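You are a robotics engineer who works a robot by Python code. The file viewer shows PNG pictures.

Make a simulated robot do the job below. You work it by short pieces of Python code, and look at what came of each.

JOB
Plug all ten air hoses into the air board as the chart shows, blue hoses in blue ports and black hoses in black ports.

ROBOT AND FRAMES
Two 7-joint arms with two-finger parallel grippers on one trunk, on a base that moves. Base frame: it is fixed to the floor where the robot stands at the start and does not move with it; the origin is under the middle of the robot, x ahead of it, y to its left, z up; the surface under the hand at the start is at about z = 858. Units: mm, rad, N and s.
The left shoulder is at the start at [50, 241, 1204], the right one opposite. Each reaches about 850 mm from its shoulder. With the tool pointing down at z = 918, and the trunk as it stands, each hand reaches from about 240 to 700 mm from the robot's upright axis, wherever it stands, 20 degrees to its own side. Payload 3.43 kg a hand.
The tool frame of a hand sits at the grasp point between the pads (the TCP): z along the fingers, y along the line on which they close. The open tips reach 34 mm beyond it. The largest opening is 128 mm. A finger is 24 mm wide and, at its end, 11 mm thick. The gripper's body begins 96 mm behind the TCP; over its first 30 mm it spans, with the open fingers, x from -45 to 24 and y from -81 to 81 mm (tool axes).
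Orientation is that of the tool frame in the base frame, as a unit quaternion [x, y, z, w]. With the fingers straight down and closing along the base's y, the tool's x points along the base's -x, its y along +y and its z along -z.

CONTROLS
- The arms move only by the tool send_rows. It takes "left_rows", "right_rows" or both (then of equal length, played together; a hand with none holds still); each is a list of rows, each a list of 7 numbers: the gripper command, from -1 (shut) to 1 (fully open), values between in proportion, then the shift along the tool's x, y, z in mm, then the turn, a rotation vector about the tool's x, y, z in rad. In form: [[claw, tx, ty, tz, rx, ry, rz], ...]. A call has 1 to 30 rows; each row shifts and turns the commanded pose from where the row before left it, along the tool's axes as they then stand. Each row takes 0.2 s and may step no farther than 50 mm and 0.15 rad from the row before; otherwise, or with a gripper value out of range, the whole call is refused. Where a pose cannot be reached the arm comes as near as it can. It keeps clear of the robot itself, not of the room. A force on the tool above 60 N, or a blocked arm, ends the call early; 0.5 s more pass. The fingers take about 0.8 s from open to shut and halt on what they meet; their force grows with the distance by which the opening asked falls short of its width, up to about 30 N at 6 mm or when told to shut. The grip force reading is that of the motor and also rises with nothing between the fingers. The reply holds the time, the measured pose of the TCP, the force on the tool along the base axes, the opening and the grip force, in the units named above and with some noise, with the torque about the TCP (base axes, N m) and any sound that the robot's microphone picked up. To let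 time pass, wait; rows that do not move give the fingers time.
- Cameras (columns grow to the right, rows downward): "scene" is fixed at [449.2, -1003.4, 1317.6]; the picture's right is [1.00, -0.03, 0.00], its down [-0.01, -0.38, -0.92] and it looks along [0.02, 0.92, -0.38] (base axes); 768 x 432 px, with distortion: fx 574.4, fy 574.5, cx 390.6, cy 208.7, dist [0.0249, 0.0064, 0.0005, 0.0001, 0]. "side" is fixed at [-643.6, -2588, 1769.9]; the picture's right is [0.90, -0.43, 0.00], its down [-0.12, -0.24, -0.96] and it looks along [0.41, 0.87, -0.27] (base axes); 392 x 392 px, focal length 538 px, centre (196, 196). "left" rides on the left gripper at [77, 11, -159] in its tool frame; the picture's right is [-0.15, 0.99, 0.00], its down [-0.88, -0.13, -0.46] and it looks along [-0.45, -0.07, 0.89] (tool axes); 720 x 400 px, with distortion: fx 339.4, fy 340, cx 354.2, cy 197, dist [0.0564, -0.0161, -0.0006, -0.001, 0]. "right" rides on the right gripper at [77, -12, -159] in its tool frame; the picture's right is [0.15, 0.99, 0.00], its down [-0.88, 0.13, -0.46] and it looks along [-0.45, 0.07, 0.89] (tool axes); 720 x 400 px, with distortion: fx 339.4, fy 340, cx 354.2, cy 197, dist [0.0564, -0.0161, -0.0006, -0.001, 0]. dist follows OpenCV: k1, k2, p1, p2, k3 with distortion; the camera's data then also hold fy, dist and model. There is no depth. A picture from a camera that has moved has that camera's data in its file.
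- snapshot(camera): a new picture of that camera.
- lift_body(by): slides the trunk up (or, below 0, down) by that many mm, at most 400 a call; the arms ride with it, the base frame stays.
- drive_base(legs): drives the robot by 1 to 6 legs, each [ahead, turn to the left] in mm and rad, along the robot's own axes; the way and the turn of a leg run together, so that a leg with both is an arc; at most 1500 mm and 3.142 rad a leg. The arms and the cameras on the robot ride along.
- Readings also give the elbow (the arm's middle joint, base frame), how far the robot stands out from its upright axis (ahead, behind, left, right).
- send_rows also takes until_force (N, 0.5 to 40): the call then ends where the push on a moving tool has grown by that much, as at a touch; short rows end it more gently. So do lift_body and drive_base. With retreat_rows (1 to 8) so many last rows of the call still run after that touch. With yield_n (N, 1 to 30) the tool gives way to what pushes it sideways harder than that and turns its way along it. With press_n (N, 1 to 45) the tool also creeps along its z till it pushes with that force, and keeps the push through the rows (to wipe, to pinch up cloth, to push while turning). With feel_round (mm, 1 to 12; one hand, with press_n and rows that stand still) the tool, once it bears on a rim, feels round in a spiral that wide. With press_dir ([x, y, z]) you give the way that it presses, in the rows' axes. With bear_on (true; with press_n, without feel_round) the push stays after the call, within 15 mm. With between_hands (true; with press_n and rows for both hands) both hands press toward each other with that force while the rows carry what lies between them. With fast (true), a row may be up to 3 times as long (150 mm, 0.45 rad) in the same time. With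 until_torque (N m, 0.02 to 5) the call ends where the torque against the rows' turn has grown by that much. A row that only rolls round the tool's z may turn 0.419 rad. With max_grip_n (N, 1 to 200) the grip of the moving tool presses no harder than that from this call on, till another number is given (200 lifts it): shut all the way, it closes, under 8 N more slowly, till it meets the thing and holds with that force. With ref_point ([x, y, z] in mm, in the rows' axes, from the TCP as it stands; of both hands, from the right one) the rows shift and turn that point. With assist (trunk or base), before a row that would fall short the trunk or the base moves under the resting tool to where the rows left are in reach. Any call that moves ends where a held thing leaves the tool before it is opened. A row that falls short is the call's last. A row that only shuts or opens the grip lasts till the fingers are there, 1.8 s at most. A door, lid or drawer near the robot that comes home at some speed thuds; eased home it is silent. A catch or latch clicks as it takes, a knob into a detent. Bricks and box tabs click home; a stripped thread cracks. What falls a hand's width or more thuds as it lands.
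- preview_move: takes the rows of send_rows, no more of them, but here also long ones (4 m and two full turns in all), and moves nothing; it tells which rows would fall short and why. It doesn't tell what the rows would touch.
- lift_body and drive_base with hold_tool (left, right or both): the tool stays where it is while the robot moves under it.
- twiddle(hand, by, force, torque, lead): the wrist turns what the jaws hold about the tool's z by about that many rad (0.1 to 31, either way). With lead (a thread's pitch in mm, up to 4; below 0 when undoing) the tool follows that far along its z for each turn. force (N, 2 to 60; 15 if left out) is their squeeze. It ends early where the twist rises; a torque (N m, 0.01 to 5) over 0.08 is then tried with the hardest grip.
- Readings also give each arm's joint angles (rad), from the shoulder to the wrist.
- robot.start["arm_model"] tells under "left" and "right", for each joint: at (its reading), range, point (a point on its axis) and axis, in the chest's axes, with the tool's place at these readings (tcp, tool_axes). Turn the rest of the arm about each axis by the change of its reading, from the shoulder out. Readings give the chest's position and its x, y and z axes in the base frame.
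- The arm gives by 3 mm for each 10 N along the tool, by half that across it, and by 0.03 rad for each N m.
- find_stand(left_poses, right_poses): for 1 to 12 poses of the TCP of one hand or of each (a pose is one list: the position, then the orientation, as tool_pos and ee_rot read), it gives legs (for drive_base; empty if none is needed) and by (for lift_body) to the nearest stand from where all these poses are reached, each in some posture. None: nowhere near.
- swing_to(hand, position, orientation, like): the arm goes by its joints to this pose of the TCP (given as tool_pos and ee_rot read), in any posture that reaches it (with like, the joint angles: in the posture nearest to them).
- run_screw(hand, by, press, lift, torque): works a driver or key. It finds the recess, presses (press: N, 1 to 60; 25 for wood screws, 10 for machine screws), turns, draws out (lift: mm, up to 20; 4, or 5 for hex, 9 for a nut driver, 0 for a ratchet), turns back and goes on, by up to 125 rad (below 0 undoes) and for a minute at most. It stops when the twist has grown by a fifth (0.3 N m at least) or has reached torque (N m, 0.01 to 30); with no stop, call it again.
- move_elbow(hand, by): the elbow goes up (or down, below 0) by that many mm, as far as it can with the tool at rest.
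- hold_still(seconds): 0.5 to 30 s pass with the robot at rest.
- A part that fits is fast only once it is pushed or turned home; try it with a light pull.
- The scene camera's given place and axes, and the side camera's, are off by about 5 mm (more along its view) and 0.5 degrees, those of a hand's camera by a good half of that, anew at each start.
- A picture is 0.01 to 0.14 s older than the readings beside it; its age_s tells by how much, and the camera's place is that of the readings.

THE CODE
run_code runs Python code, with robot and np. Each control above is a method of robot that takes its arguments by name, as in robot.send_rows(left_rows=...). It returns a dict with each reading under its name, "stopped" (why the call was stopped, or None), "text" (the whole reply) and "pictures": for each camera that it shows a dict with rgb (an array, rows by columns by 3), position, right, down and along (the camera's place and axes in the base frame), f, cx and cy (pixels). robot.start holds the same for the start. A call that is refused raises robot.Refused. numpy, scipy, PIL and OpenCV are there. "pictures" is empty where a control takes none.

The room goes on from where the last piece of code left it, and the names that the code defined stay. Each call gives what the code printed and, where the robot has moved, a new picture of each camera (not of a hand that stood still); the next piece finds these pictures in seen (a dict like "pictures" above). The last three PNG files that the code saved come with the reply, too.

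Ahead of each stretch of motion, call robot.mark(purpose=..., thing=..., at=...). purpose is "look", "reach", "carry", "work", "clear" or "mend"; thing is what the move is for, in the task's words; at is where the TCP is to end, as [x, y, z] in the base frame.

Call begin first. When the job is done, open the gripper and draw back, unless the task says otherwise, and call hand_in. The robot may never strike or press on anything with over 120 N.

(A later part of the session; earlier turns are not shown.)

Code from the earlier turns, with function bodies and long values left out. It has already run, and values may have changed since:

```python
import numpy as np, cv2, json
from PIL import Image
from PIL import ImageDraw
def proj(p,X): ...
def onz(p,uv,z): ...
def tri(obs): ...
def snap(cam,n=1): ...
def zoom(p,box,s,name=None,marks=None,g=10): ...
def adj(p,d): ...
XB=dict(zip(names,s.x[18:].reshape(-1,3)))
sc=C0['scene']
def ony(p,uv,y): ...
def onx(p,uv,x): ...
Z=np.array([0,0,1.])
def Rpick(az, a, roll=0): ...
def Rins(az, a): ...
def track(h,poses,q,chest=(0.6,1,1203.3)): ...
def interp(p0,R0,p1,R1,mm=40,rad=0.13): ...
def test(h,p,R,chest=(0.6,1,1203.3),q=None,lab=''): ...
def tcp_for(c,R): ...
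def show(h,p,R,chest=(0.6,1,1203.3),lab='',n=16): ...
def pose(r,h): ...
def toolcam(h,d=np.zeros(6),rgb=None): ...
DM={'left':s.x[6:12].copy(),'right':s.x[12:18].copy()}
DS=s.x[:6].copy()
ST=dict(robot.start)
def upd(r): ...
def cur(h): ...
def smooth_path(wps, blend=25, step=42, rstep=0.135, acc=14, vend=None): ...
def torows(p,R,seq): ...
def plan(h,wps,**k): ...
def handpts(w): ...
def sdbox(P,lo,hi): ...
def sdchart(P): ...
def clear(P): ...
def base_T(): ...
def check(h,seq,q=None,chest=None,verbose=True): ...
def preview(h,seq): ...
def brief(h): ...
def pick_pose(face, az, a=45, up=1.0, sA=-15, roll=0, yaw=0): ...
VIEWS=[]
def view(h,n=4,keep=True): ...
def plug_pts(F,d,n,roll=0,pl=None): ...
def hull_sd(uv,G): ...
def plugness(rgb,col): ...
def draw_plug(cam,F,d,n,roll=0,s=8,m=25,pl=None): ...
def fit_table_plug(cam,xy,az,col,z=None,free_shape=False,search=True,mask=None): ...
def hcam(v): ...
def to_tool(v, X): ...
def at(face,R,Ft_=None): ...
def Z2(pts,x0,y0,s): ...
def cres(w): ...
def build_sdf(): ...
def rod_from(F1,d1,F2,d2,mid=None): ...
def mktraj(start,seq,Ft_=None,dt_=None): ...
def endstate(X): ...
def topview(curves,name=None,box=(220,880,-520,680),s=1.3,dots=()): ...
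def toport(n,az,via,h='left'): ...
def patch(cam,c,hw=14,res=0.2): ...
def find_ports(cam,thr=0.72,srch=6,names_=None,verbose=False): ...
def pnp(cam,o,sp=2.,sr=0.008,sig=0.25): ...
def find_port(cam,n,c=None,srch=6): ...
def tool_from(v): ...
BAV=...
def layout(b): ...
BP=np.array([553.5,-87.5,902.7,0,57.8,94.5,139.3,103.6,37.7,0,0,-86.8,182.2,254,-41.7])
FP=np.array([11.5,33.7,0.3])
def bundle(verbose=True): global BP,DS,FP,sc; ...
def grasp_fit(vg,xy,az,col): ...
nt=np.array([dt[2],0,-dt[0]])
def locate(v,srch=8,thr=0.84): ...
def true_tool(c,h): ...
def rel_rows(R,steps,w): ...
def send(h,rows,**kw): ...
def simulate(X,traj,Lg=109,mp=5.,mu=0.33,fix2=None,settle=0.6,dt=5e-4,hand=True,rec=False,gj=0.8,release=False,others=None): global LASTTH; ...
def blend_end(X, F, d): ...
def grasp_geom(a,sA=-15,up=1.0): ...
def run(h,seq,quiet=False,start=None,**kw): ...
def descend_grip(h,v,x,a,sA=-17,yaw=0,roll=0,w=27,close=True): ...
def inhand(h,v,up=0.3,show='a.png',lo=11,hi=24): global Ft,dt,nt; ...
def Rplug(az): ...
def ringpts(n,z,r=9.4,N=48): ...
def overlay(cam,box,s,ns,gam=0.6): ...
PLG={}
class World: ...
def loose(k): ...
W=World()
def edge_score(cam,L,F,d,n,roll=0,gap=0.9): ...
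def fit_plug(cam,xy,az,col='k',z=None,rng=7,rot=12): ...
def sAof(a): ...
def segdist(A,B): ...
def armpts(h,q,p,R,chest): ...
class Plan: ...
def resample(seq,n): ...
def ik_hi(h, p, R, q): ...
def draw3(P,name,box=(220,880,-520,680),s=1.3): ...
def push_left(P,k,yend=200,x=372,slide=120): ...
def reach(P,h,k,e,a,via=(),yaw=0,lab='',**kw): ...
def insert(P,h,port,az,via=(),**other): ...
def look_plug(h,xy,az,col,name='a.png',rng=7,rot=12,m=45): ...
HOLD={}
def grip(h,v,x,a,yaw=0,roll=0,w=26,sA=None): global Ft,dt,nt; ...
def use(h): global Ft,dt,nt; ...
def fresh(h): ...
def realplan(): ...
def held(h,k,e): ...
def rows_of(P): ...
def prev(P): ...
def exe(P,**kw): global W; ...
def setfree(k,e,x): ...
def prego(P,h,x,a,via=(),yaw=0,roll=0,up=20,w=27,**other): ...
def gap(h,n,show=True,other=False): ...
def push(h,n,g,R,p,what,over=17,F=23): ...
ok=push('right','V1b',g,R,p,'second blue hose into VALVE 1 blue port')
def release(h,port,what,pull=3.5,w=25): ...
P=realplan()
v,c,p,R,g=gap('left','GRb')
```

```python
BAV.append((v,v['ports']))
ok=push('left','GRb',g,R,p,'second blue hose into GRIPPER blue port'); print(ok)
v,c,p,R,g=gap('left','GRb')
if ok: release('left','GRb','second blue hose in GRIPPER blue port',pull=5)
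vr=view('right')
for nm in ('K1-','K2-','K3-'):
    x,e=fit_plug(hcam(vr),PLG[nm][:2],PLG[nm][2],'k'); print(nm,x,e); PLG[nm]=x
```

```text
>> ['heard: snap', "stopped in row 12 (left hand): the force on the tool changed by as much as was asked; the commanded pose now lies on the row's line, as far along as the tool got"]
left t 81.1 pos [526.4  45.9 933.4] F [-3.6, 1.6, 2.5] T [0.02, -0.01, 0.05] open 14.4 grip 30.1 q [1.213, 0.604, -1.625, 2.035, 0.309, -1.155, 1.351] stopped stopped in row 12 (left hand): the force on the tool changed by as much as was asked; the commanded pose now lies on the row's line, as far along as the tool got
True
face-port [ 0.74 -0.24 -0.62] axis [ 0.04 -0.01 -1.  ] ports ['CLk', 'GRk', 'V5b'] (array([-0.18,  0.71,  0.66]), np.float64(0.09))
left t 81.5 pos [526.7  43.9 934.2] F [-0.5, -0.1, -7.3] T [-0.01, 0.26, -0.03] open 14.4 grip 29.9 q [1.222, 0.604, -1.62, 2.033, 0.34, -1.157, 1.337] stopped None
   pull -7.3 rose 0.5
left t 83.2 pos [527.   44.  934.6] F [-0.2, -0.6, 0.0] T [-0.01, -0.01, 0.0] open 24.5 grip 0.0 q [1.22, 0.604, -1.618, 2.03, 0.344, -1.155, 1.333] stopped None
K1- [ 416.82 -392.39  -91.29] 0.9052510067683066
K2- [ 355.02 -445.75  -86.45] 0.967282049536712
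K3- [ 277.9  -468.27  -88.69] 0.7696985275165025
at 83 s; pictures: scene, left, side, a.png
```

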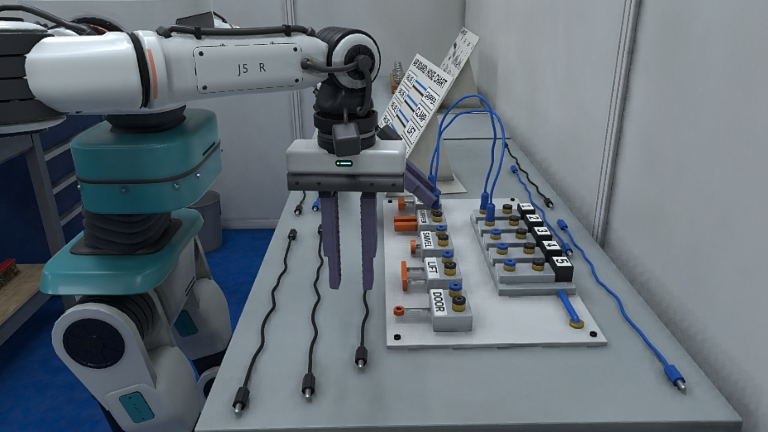

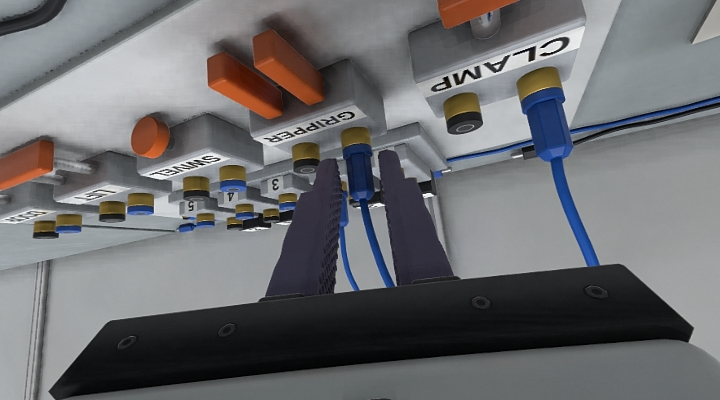

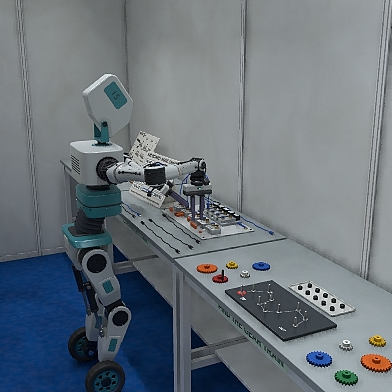

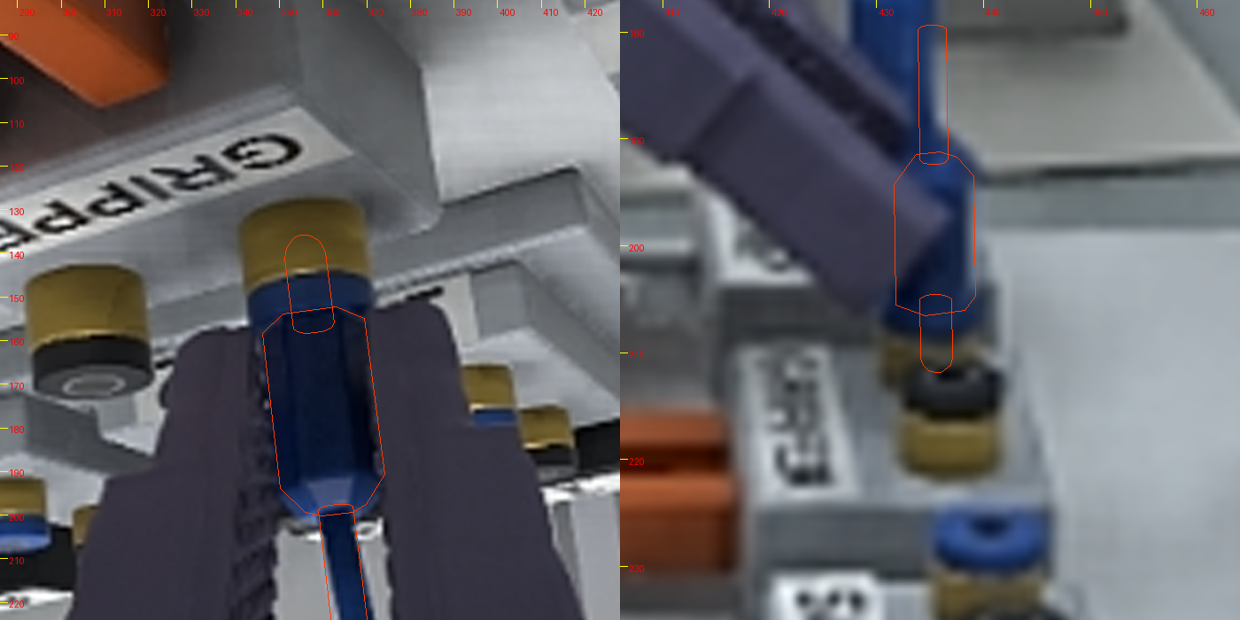

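```python
bundle(verbose=False); CA=np.array([-FP[0],0,FP[1]]); print(BP[:4],DM,FP)
for k in ('K1','K2','K3'): W.X[k]=loose(k)
P=realplan(); x=PLG['K1+']
pp=prego(P,'left',x,38,via=[P.back('left',65,10),((440,70,965),Rpick(115,0),27)],up=22,w=26)
robot.mark(purpose='reach',thing='black hose, first plug',at=pp.tolist())
r=exe(P)
v,x=look_plug('left',x[:2],x[2],'k',m=60)
cl=hcam(v); e_=proj(cl,[(451.5,y,857.5) for y in range(40,181,10)]); zoom(v,(280,90,470,260),6,'b.png',marks=e_,g=20)
```

```text
[552.71 -88.26 902.26   0.  ] {'left': array([-2.59, -3.22, -5.69, -0.  , -0.01, -0.  ]), 'right': array([ 2.18,  0.13,  5.42,  0.  , -0.  ,  0.  ])} [11.76 33.14  0.61]
[pre] 19 rows left: err 0.000 marg 0.24 q [ 1.64 -0.14 -2.05  1.32  1.63 -1.76 -0.21] arms 223 {'l-fing-board': 14}
   B2: moved 42 hand 0 tens 0 twist 111
preview: every row is in reach
left t 87.5 pos [429.8  61.1 912.1] F [1.0, -0.7, 0.3] T [0.0, 0.03, 0.02] open 26.6 grip 0.0 q [1.625, -0.119, -2.005, 1.333, 1.592, -1.801, -0.199] stopped None
   off target [ 0.81 -0.28  5.75] [-0.3  -0.6   0.16]
chest [0.8, 0.5, 1207.1]
plug [429.06  94.39  86.51] score 0.83
at 87 s; pictures: scene, left, side, a.png, b.png
```

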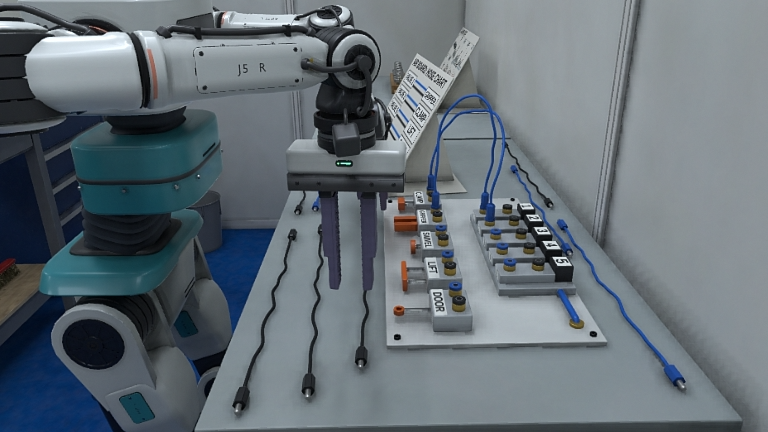

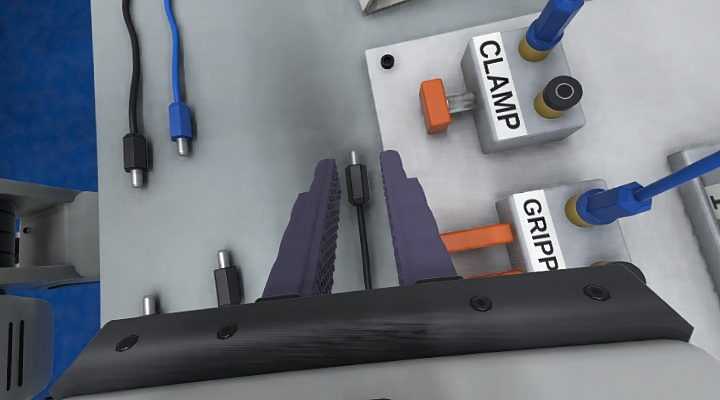

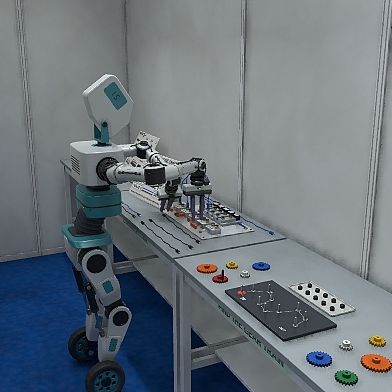

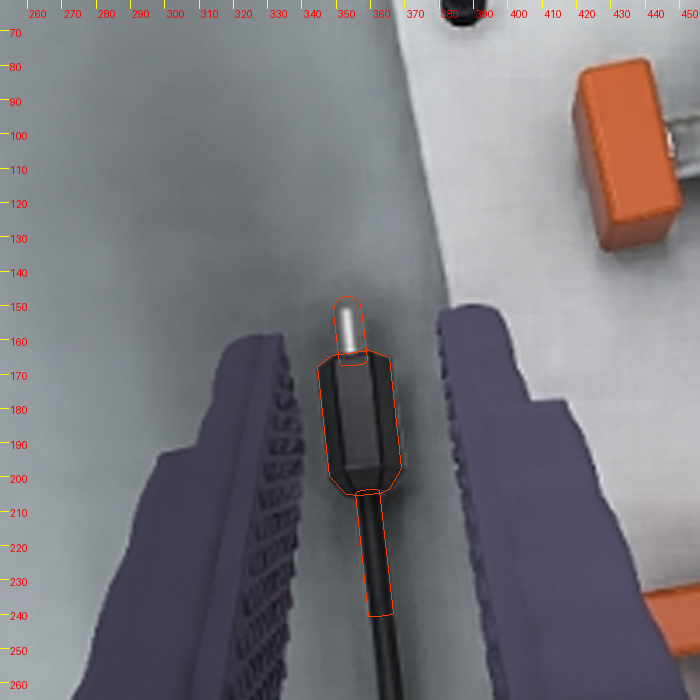

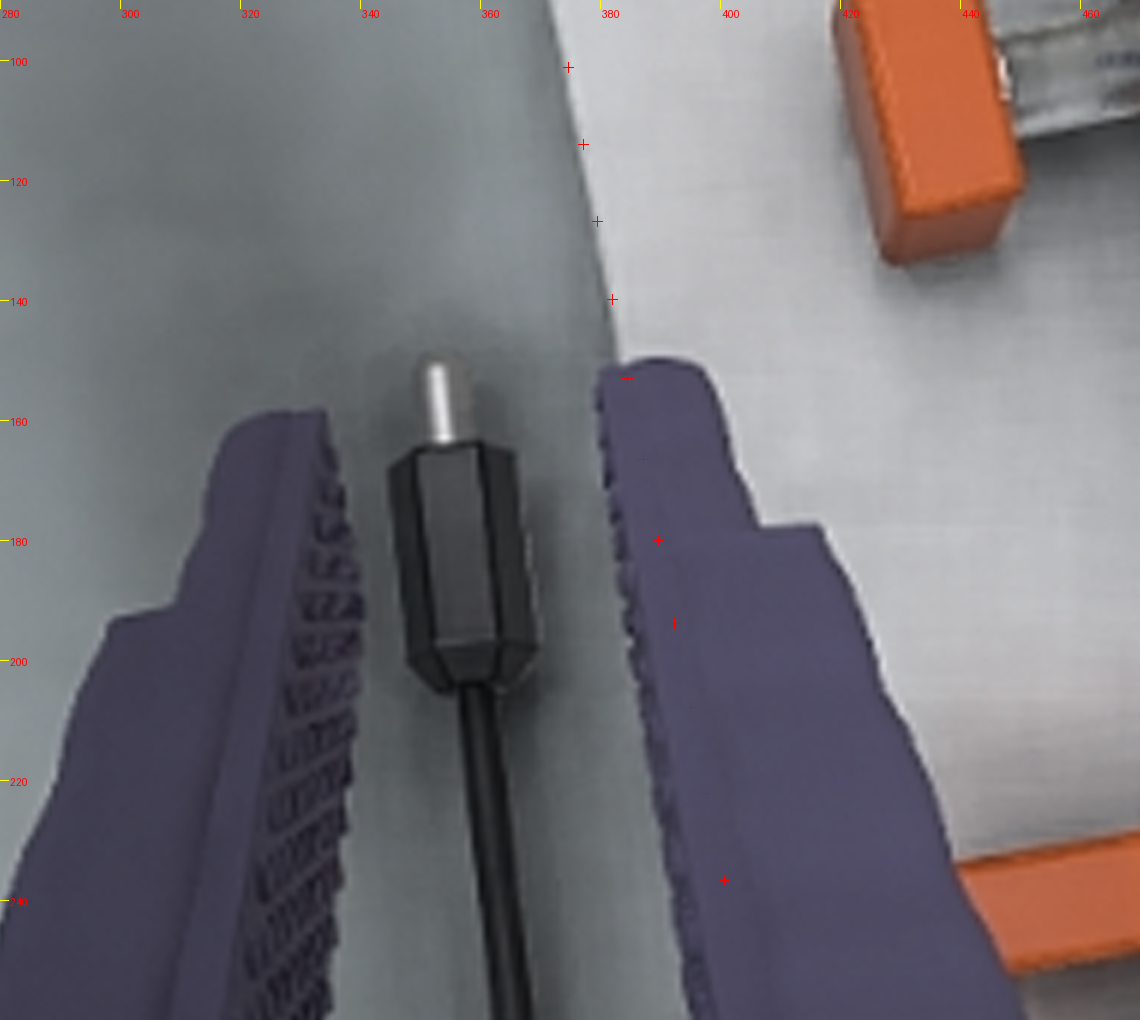

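```python
x2=x+[-3.6,0,0]
vg=grip('left',v,x2,38,w=26); held('left','K1',0)
P=realplan(); F=P.H['left'][0]+P.H['left'][1]@HOLD['left'][0]; az=x[2]
P.go('left up',left=[P.tilt('left',F+[0,-5,25],az,5),P.tilt('left',F+[0,-50,60],az,50),P.up('left',F+[5,-110,80],az+35)])
```

```text
>> ["stopped in row 9 (left hand): the force on the tool changed by as much as was asked; the commanded pose now lies on the row's line, as far along as the tool got"]
left t 89.7 pos [422.7  62.2 883.8] F [-0.6, -1.2, 0.9] T [0.01, 0.01, -0.02] open 26.6 grip 0.1 q [1.567, -0.131, -2.033, 1.323, 1.559, -1.777, -0.187] stopped stopped in row 9 (left hand): the force on the tool changed by as much as was asked; the commanded pose now lies on the row's line, as far along as the tool got
corner [424.94  73.67 850.02]
left t 90.5 pos [422.8  62.4 883.8] F [0.3, -0.7, 0.1] T [0.02, -0.01, -0.02] open 14.5 grip 29.6 q [1.567, -0.131, -2.033, 1.323, 1.557, -1.778, -0.185] stopped None
sA -20.2 Ft [ 7.99  0.   40.8 ] dt [0.79 0.   0.62]
[left up] 17 rows left: err 0.000 marg 0.22 q [ 1.5   0.81 -1.86  2.26  0.64 -0.6   0.88] arms 228 {'l-fing-board': 16}
   K1: moved 163 hand 0 tens 0 free- (array([ 416., -404.,  857.]), -94, 1)
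at 91 s; pictures: scene, left, side, b.png
```

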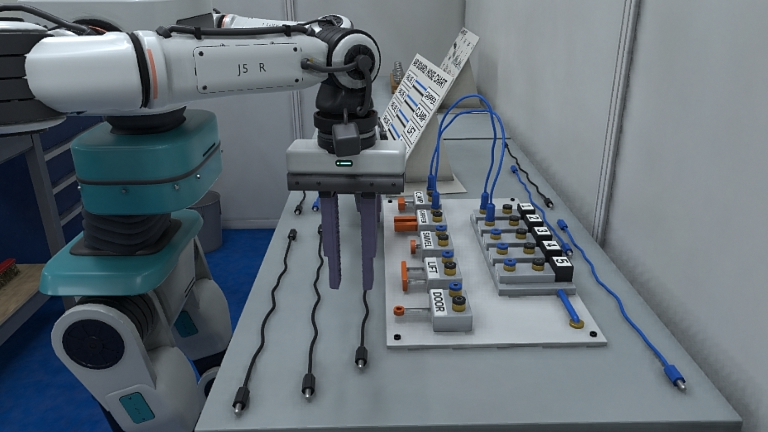

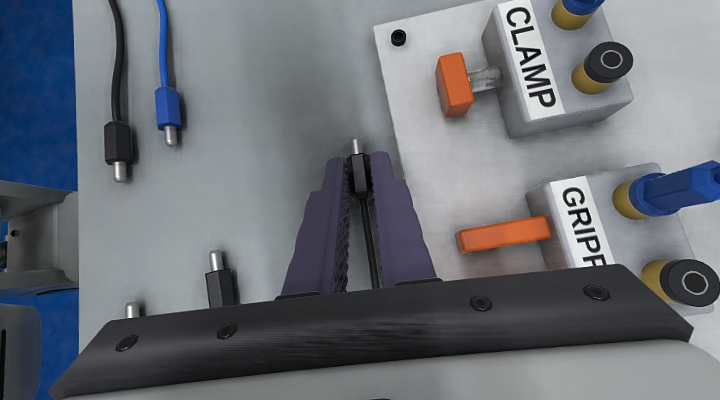

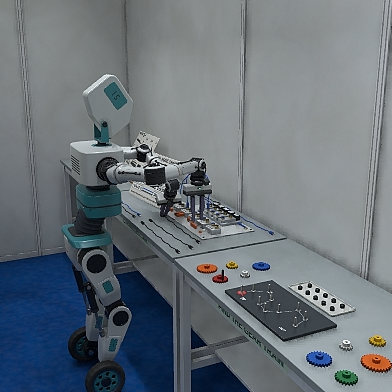

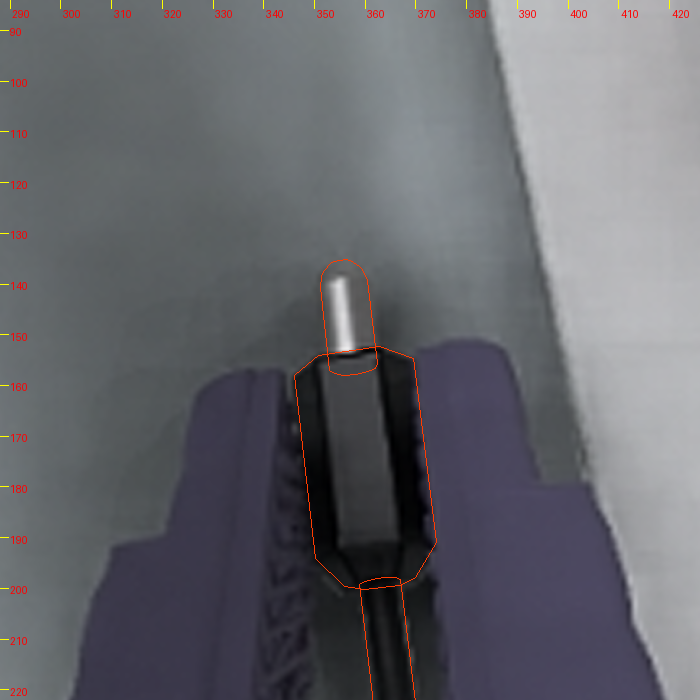

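```python
P=realplan(); xp=np.array([416,-404,266.])
pp=prego(P,'right',xp,47,up=26,left=[P.tilt('left',F+[0,-5,25],az,5),P.tilt('left',F+[0,-50,60],az,50),P.up('left',F+[5,-110,80],az+35)])
robot.mark(purpose='reach',thing='black hose, other plug',at=pp.tolist())
r=exe(P)
v,x=look_plug('right',xp[:2],xp[2],'k',rng=10.5,m=60)
```

```text
[pre] 17 rows right: err 0.000 marg 0.13 q [ 1.61  0.71 -2.07  1.82  1.19 -1.87 -0.35] left: err 0.000 marg 0.22 q [ 1.5   0.81 -1.86  2.26  0.64 -0.6   0.88] arms 156 {'l-fing-board': 16}
   K1: moved 163 hand 0 tens 0 free- (array([ 416., -404.,  857.]), -94, 1)
preview: every row is in reach
right t 94.3 pos [ 418.5 -370.1  908.3] F [-0.3, 0.4, 0.2] T [-0.02, 0.03, 0.02] open 27.3 grip 0.2 q [1.744, 0.641, -2.248, 1.817, 1.304, -1.759, -0.316] stopped None
   off target [ 0.11 -0.24  0.1 ] [ 0.22  0.1  -0.02]
left t 94.3 pos [415.7   9.2 969. ] F [-0.5, 0.0, -0.5] T [0.03, 0.01, 0.01] open 14.5 grip 30.0 q [1.213, 0.846, -1.529, 2.274, 0.768, -0.744, 0.614] stopped None
   off target [-1.35  2.01  1.26] [ 0.   -0.19 -0.14]
chest [0.5, -0.6, 1204.8]
plug [ 415.57 -409.52  264.77] score 0.9
at 94 s; pictures: scene, right, left, side, a.png
```

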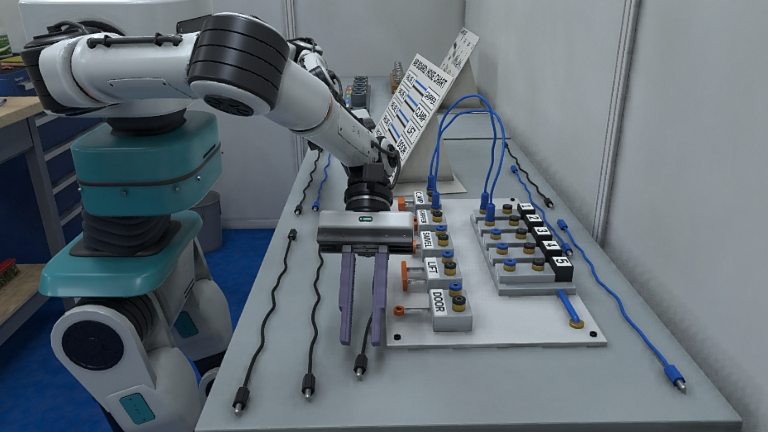

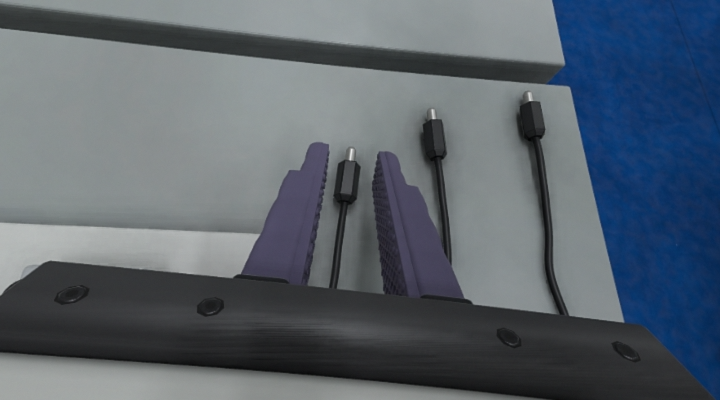

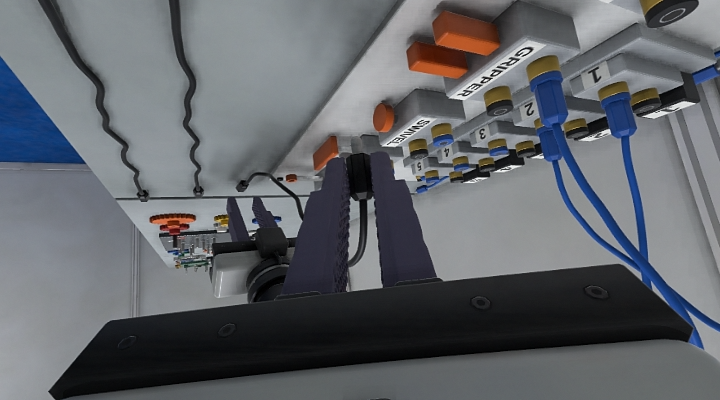

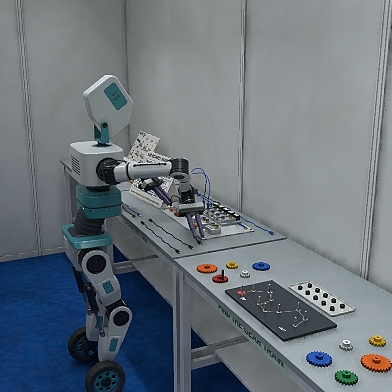

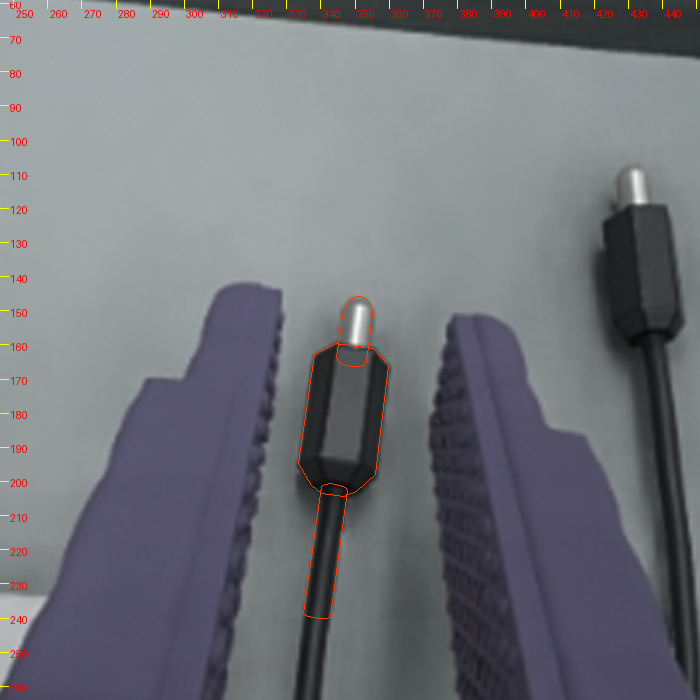

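```python
setfree('K1',1,x)
vg=grip('right',v,x,47); held('right','K1',1)
P=realplan(); F=P.H['right'][0]+P.H['right'][1]@HOLD['right'][0]; az=x[2]%360
P.go('to GRk',blend=40,left=[P.up('left',(500,2,936),165),P.up('left',XB['GRk']+Z*24,172)],right=[P.tilt('right',F+[0,5,30],az,5),P.tilt('right',F+[20,80,90],az,50),P.up('right',(520,-220,1000),275)])
robot.mark(purpose='carry',thing='black hose to GRIPPER black port',at=(P.H['left'][0]-Z*24).tolist())
r=exe(P)
v,c,p,R,g=gap('left','GRk')
```

```text
>> ["stopped in row 9 (right hand): the force on the tool changed by as much as was asked; the commanded pose now lies on the row's line, as far along as the tool got"]
right t 96.6 pos [ 418.7 -374.2  882.2] F [-0.7, -0.5, 0.2] T [0.02, -0.04, 0.0] open 26.2 grip 0.0 q [1.679, 0.63, -2.258, 1.768, 1.267, -1.721, -0.291] stopped stopped in row 9 (right hand): the force on the tool changed by as much as was asked; the commanded pose now lies on the row's line, as far along as the tool got
corner [ 416.09 -390.95  851.34]
right t 97.4 pos [ 418.6 -374.2  882.2] F [0.4, -0.3, 0.4] T [0.01, 0.02, -0.01] open 14.5 grip 30.0 q [1.679, 0.63, -2.258, 1.768, 1.267, -1.721, -0.291] stopped None
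sA -18.4 Ft [ 5.33  0.   42.37] dt [0.68 0.   0.73]
[to GRk] 15 rows left: err 0.000 marg 0.22 q [ 1.42  0.33 -1.75  1.95  0.43 -1.42  1.66] right: err 0.000 marg 0.25 q [ 1.78  0.93 -1.91  1.28  2.49 -1.32 -1.49] arms 157 {'r-body-act': 24}
   K1: moved 287 hand 0 tens 0 twist -69
preview: every row is in reach
right t 100.9 pos [ 523.9 -243.9 1034.8] F [-0.3, 0.0, -0.8] T [-0.02, -0.01, -0.03] open 14.5 grip 30.3 q [1.632, 0.942, -1.681, 1.272, 2.365, -1.377, -1.428] stopped None
   off target [1.72 1.   0.17] [0.04 0.09 0.09]
left t 100.9 pos [526.    1.7 957.8] F [0.0, -0.1, -0.4] T [-0.02, -0.01, -0.02] open 14.5 grip 30.2 q [1.056, 0.332, -1.405, 1.941, 0.225, -1.527, 1.339] stopped None
   off target [0.14 1.24 0.02] [-0.14  0.08 -0.1 ]
chest [1.2, 0.4, 1210.2]
face-port [ 0.16 -0.76 24.03] axis [-0. -0. -1.] ports ['CLk', 'GRk', 'SWb', 'SWk', 'V3b'] (array([-1.06, -0.36, -0.66]), np.float64(0.1))
at 101 s; pictures: scene, right, left, side, b.png, a.png
```

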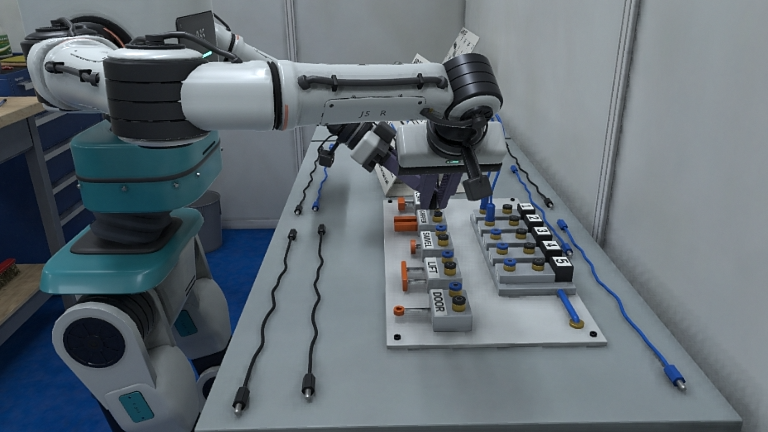

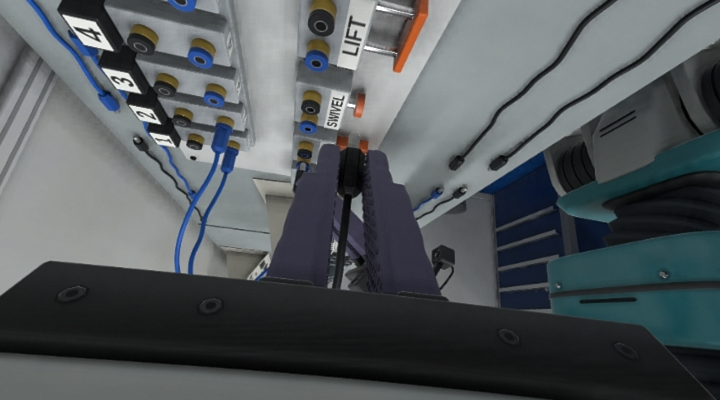

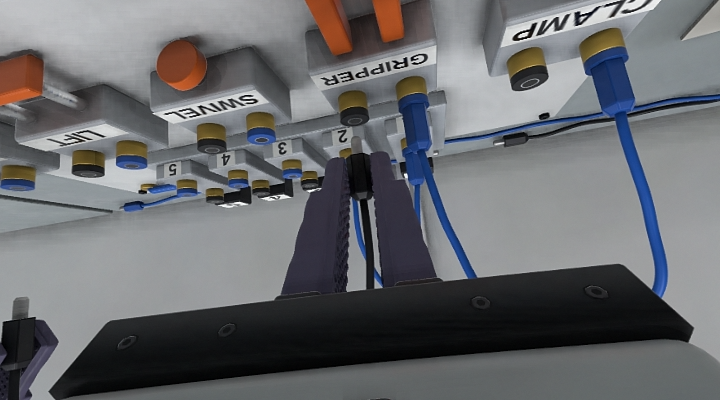

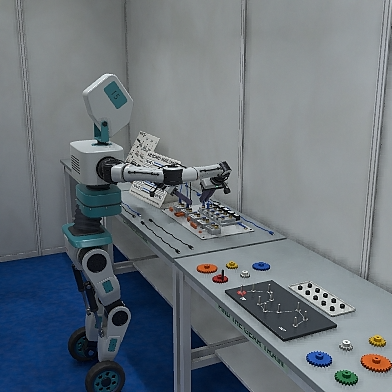

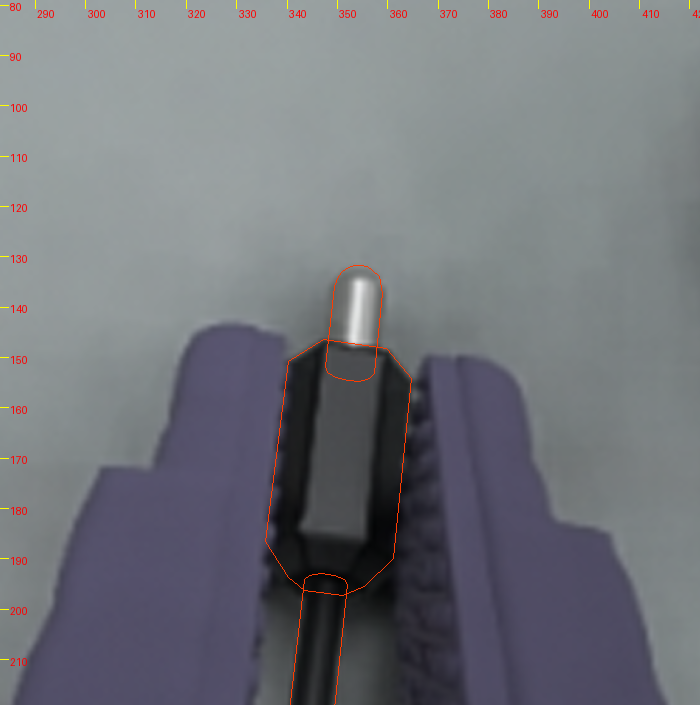

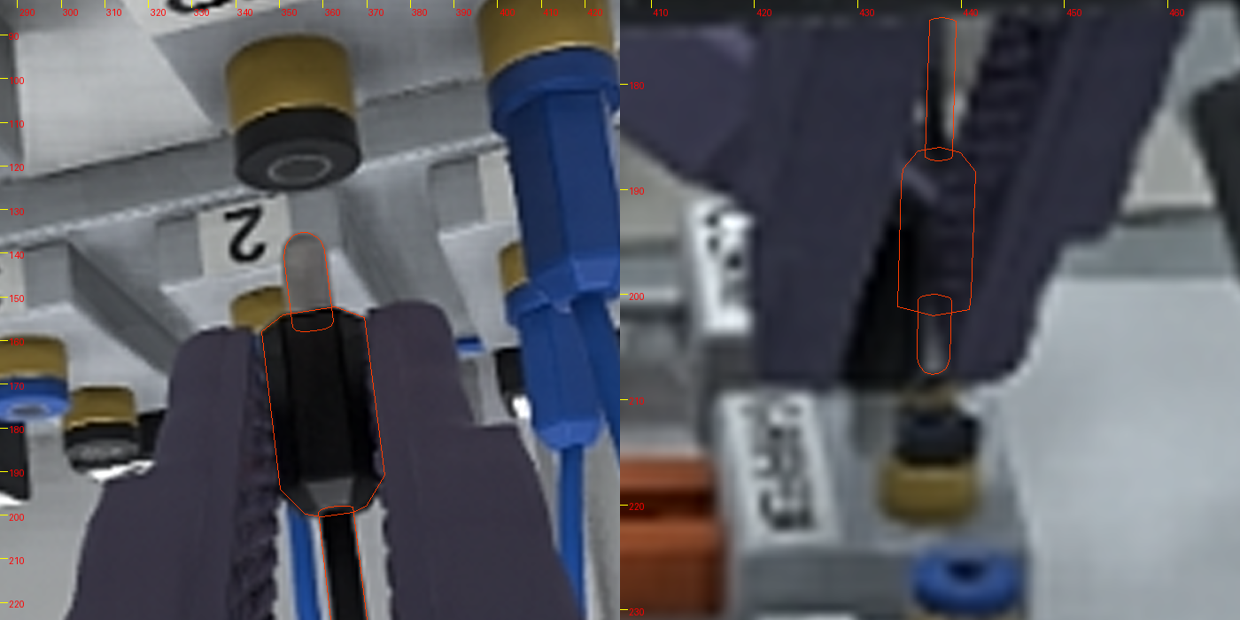

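```python
ok=push('left','GRk',g,R,p,'black hose into GRIPPER black port'); print(ok)
v,c,p,R,g=gap('left','GRk')
if ok: release('left','GRk','black hose in GRIPPER black port',pull=4)
vr=view('right'); vs=snap('scene',4); vsd=snap('side',4); print(ST['left_elbow'],ST['chest position'])
zoom(vr,(500,0,720,330),4,'b.png',g=20)
im=zoom(vs,(60,130,300,432),4.5,g=20); d=ImageDraw.Draw(im)
for y,colr in ((-120,(255,0,0)),(0,(255,255,0)),(120,(0,255,0))):
    for xx in (50,75,100,125,150):
        for z in (775,810,850,900,950):
            u=(proj(sc,(xx,y,z))[0]-(60,130))*4.5; d.ellipse([u[0]-2,u[1]-2,u[0]+2,u[1]+2],fill=colr)
im.save('c.png')
```

```text
>> ['heard: snap', "stopped in row 12 (left hand): the force on the tool changed by as much as was asked; the commanded pose now lies on the row's line, as far along as the tool got"]
left t 104.0 pos [525.4   1.9 933.1] F [-1.7, 0.2, 3.1] T [0.0, -0.02, 0.01] open 14.5 grip 29.9 q [0.991, 0.339, -1.442, 1.916, 0.11, -1.477, 1.37] stopped stopped in row 12 (left hand): the force on the tool changed by as much as was asked; the commanded pose now lies on the row's line, as far along as the tool got
True
face-port [ 0.54  0.02 -0.37] axis [ 0.04 -0.01 -1.  ] ports ['CLk', 'SWb', 'SWk'] (array([-0.16,  0.04, -0.48]), np.float64(0.09))
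left t 104.5 pos [525.2   1.5 932.7] F [-3.2, -1.6, -7.9] T [-0.01, 0.33, -0.05] open 14.5 grip 29.9 q [1.012, 0.337, -1.424, 1.927, 0.155, -1.496, 1.353] stopped None
   pull -7.9 rose 1.6
left t 105.7 pos [525.5   1.5 933.2] F [0.7, 0.1, 0.7] T [-0.02, 0.01, -0.01] open 24.7 grip 0.1 q [1.011, 0.337, -1.419, 1.923, 0.157, -1.494, 1.349] stopped None
[304.9, 326.5, 1047.6] [-0.4, 0.1, 1203.2]
at 106 s; pictures: scene, left, side, a.png, b.png, c.png
```

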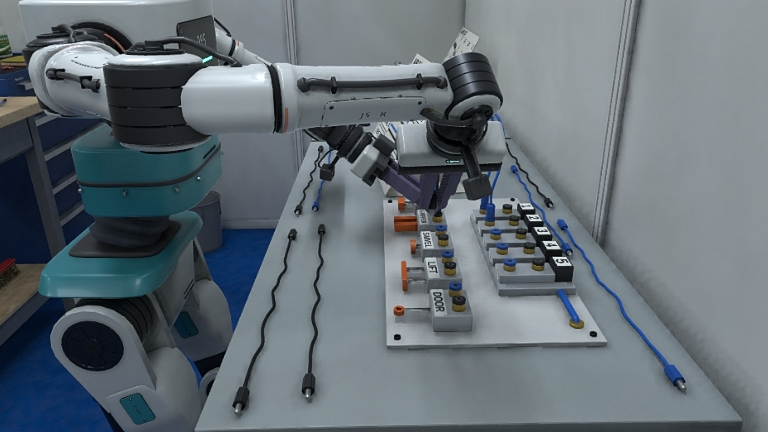

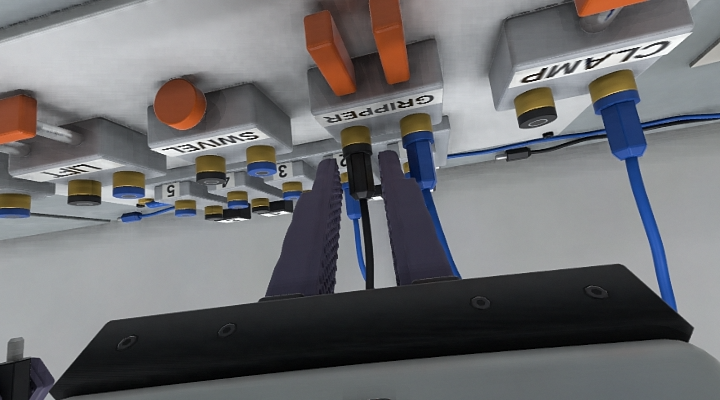

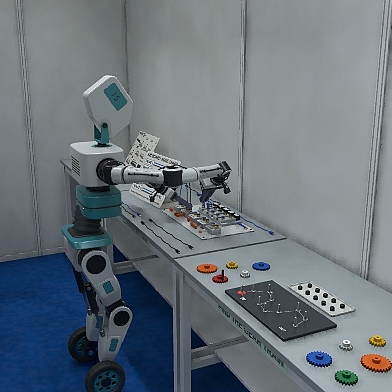

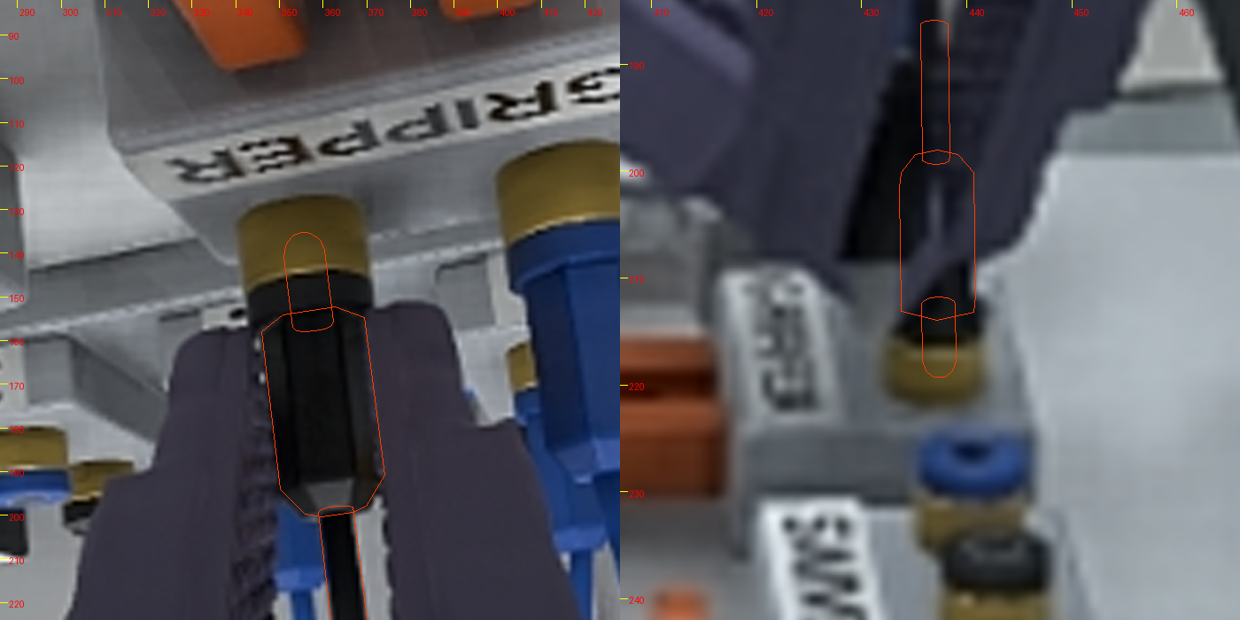

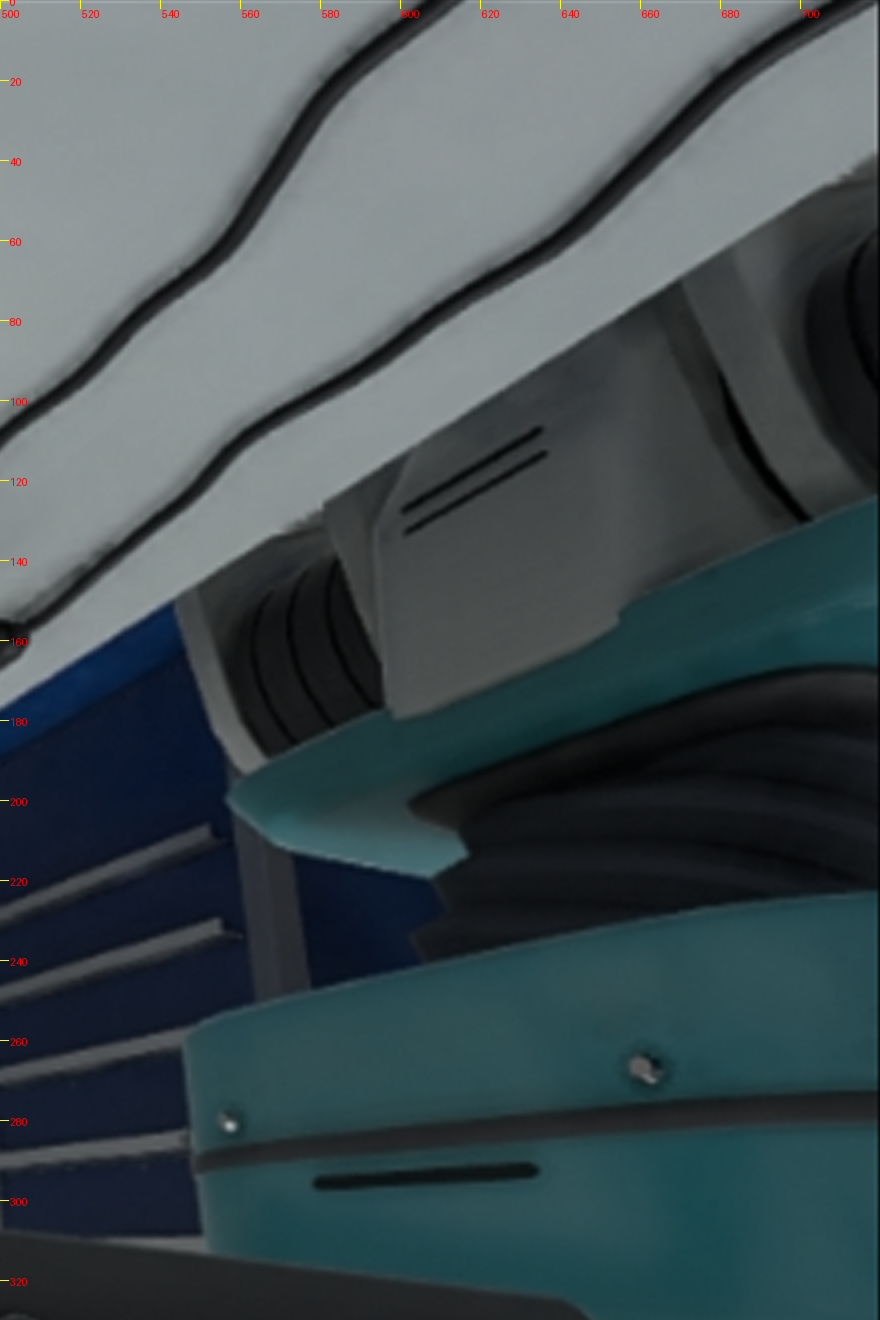

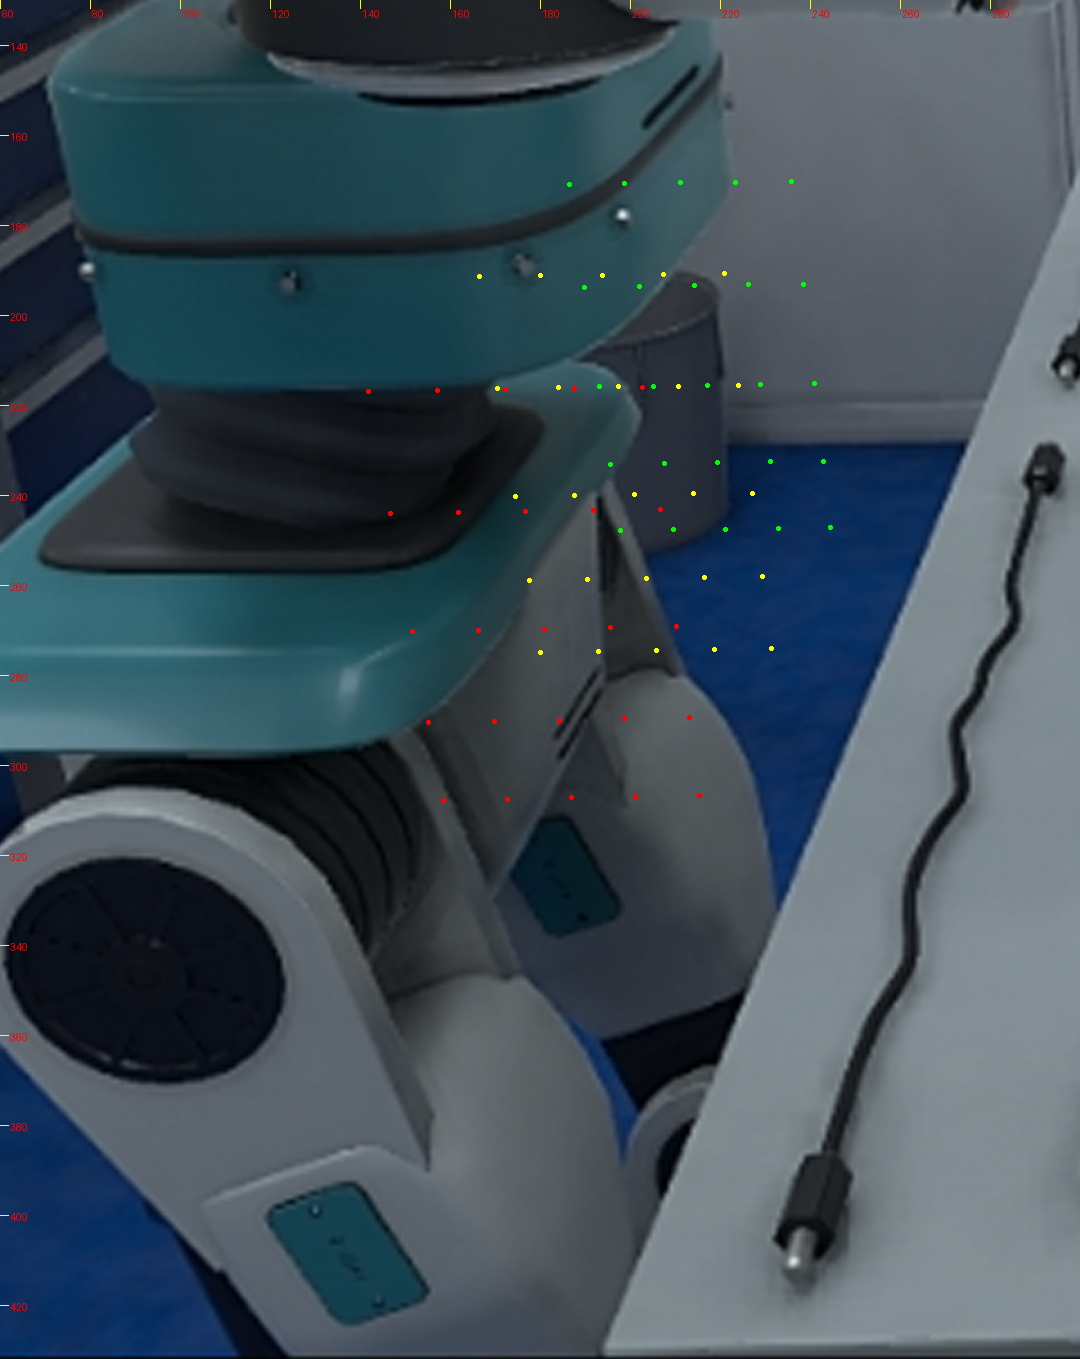

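```python
crv=locate(vr,thr=.78)[0]; scv=adj(vs,DS)
Rz=lambda u:np.array(u)/4+[500,0]; Sz=lambda u:np.array(u)/4.5+[60,130]
for nm,a_,b_ in [('vent L',(402,510),(597,690)),('vent R',(543,430),(560,757)),('pelvis top L',(397,718),(597,497)),('plate L',(230,798),(640,410)),('bolt L',(230,1122),(727,102)),('bolt R',(645,1068),(622,216)),('slot L',(315,1183),(697,68)),('slot R',(537,1170),(645,127))]:
    print(nm,*tri([(crv,Rz(a_)),(scv,Sz(b_))]))
print('waist bottom',onx(crv,[Rz((300,990)),Rz((600,930)),Rz((860,892))],135))
print('thigh R',ony(scv,[Sz((520,975)),Sz((600,1100)),Sz((430,730))],-150),'thigh L',ony(scv,[Sz((690,680)),Sz((760,800)),Sz((775,900))],150))
print('table edge',onz(crv,[Rz((10,705)),Rz((850,170))],851))
# wall post from two hand views
v1=[w for w in VIEWS if w['h']=='left' and abs(w['t']-16.3)<.1][0]; v2=[w for w in VIEWS if w['h']=='right' and abs(w['t']-69.6)<.1][0]
c1=locate(v1)[0]; c2=locate(v2,thr=.78)[0]
ims=[]
for cc,box in ((c1,(440,90,640,280)),(c2,(110,90,310,280))):
    mk=proj(cc,[(xx,y,z) for xx in (860,880) for y in (-20,20) for z in (870,920,970)]); ims.append(np.array(zoom(cc,box,4.5,marks=mk,g=20)))
Image.fromarray(np.hstack(ims)).save('a.png')
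```

```text
vent L [ 60.02  31.47 738.36] [array([-0. , -0.2]), array([-0.1, -0.2])]
vent R [ 63.86 -32.97 742.27] [array([-0. , -0.3]), array([-0.1, -0.2])]
pelvis top L [ 69.86  39.96 832.59] [array([ 0. , -1.1]), array([-0.2, -0.9])]
plate L [ 60.05 141.79 831.08] [array([ 0.1, -1.2]), array([-0.1, -1.1])]
bolt L [ 138.52   74.53 1002.27] [array([ 0.1, -0.5]), array([ 0.1, -0.4])]
bolt R [ 137.07  -77.65 1002.12] [array([-0. ,  0.1]), array([-0. ,  0.1])]
slot L [ 137.7    39.74 1026.96] [array([ 0.1, -0.3]), array([ 0. , -0.3])]
slot R [ 139.46  -43.39 1027.36] [array([ 0.1, -0.6]), array([ 0. , -0.4])]
waist bottom [[ 135.     37.32  957.83]
 [ 135.    -72.28  960.34]
 [ 135.   -135.68  965.36]]
thigh R [[  80.87 -150.    713.63]
 [ 103.97 -150.    653.2 ]
 [  63.27 -150.    824.14]] thigh L [[ 63.23 150.   676.22]
 [ 90.5  150.   605.24]
 [ 91.66 150.   544.37]]
table edge [[ 233.44   54.73  851.  ]
 [ 234.71 -231.08  851.  ]]
at 106 s; pictures: a.png
```

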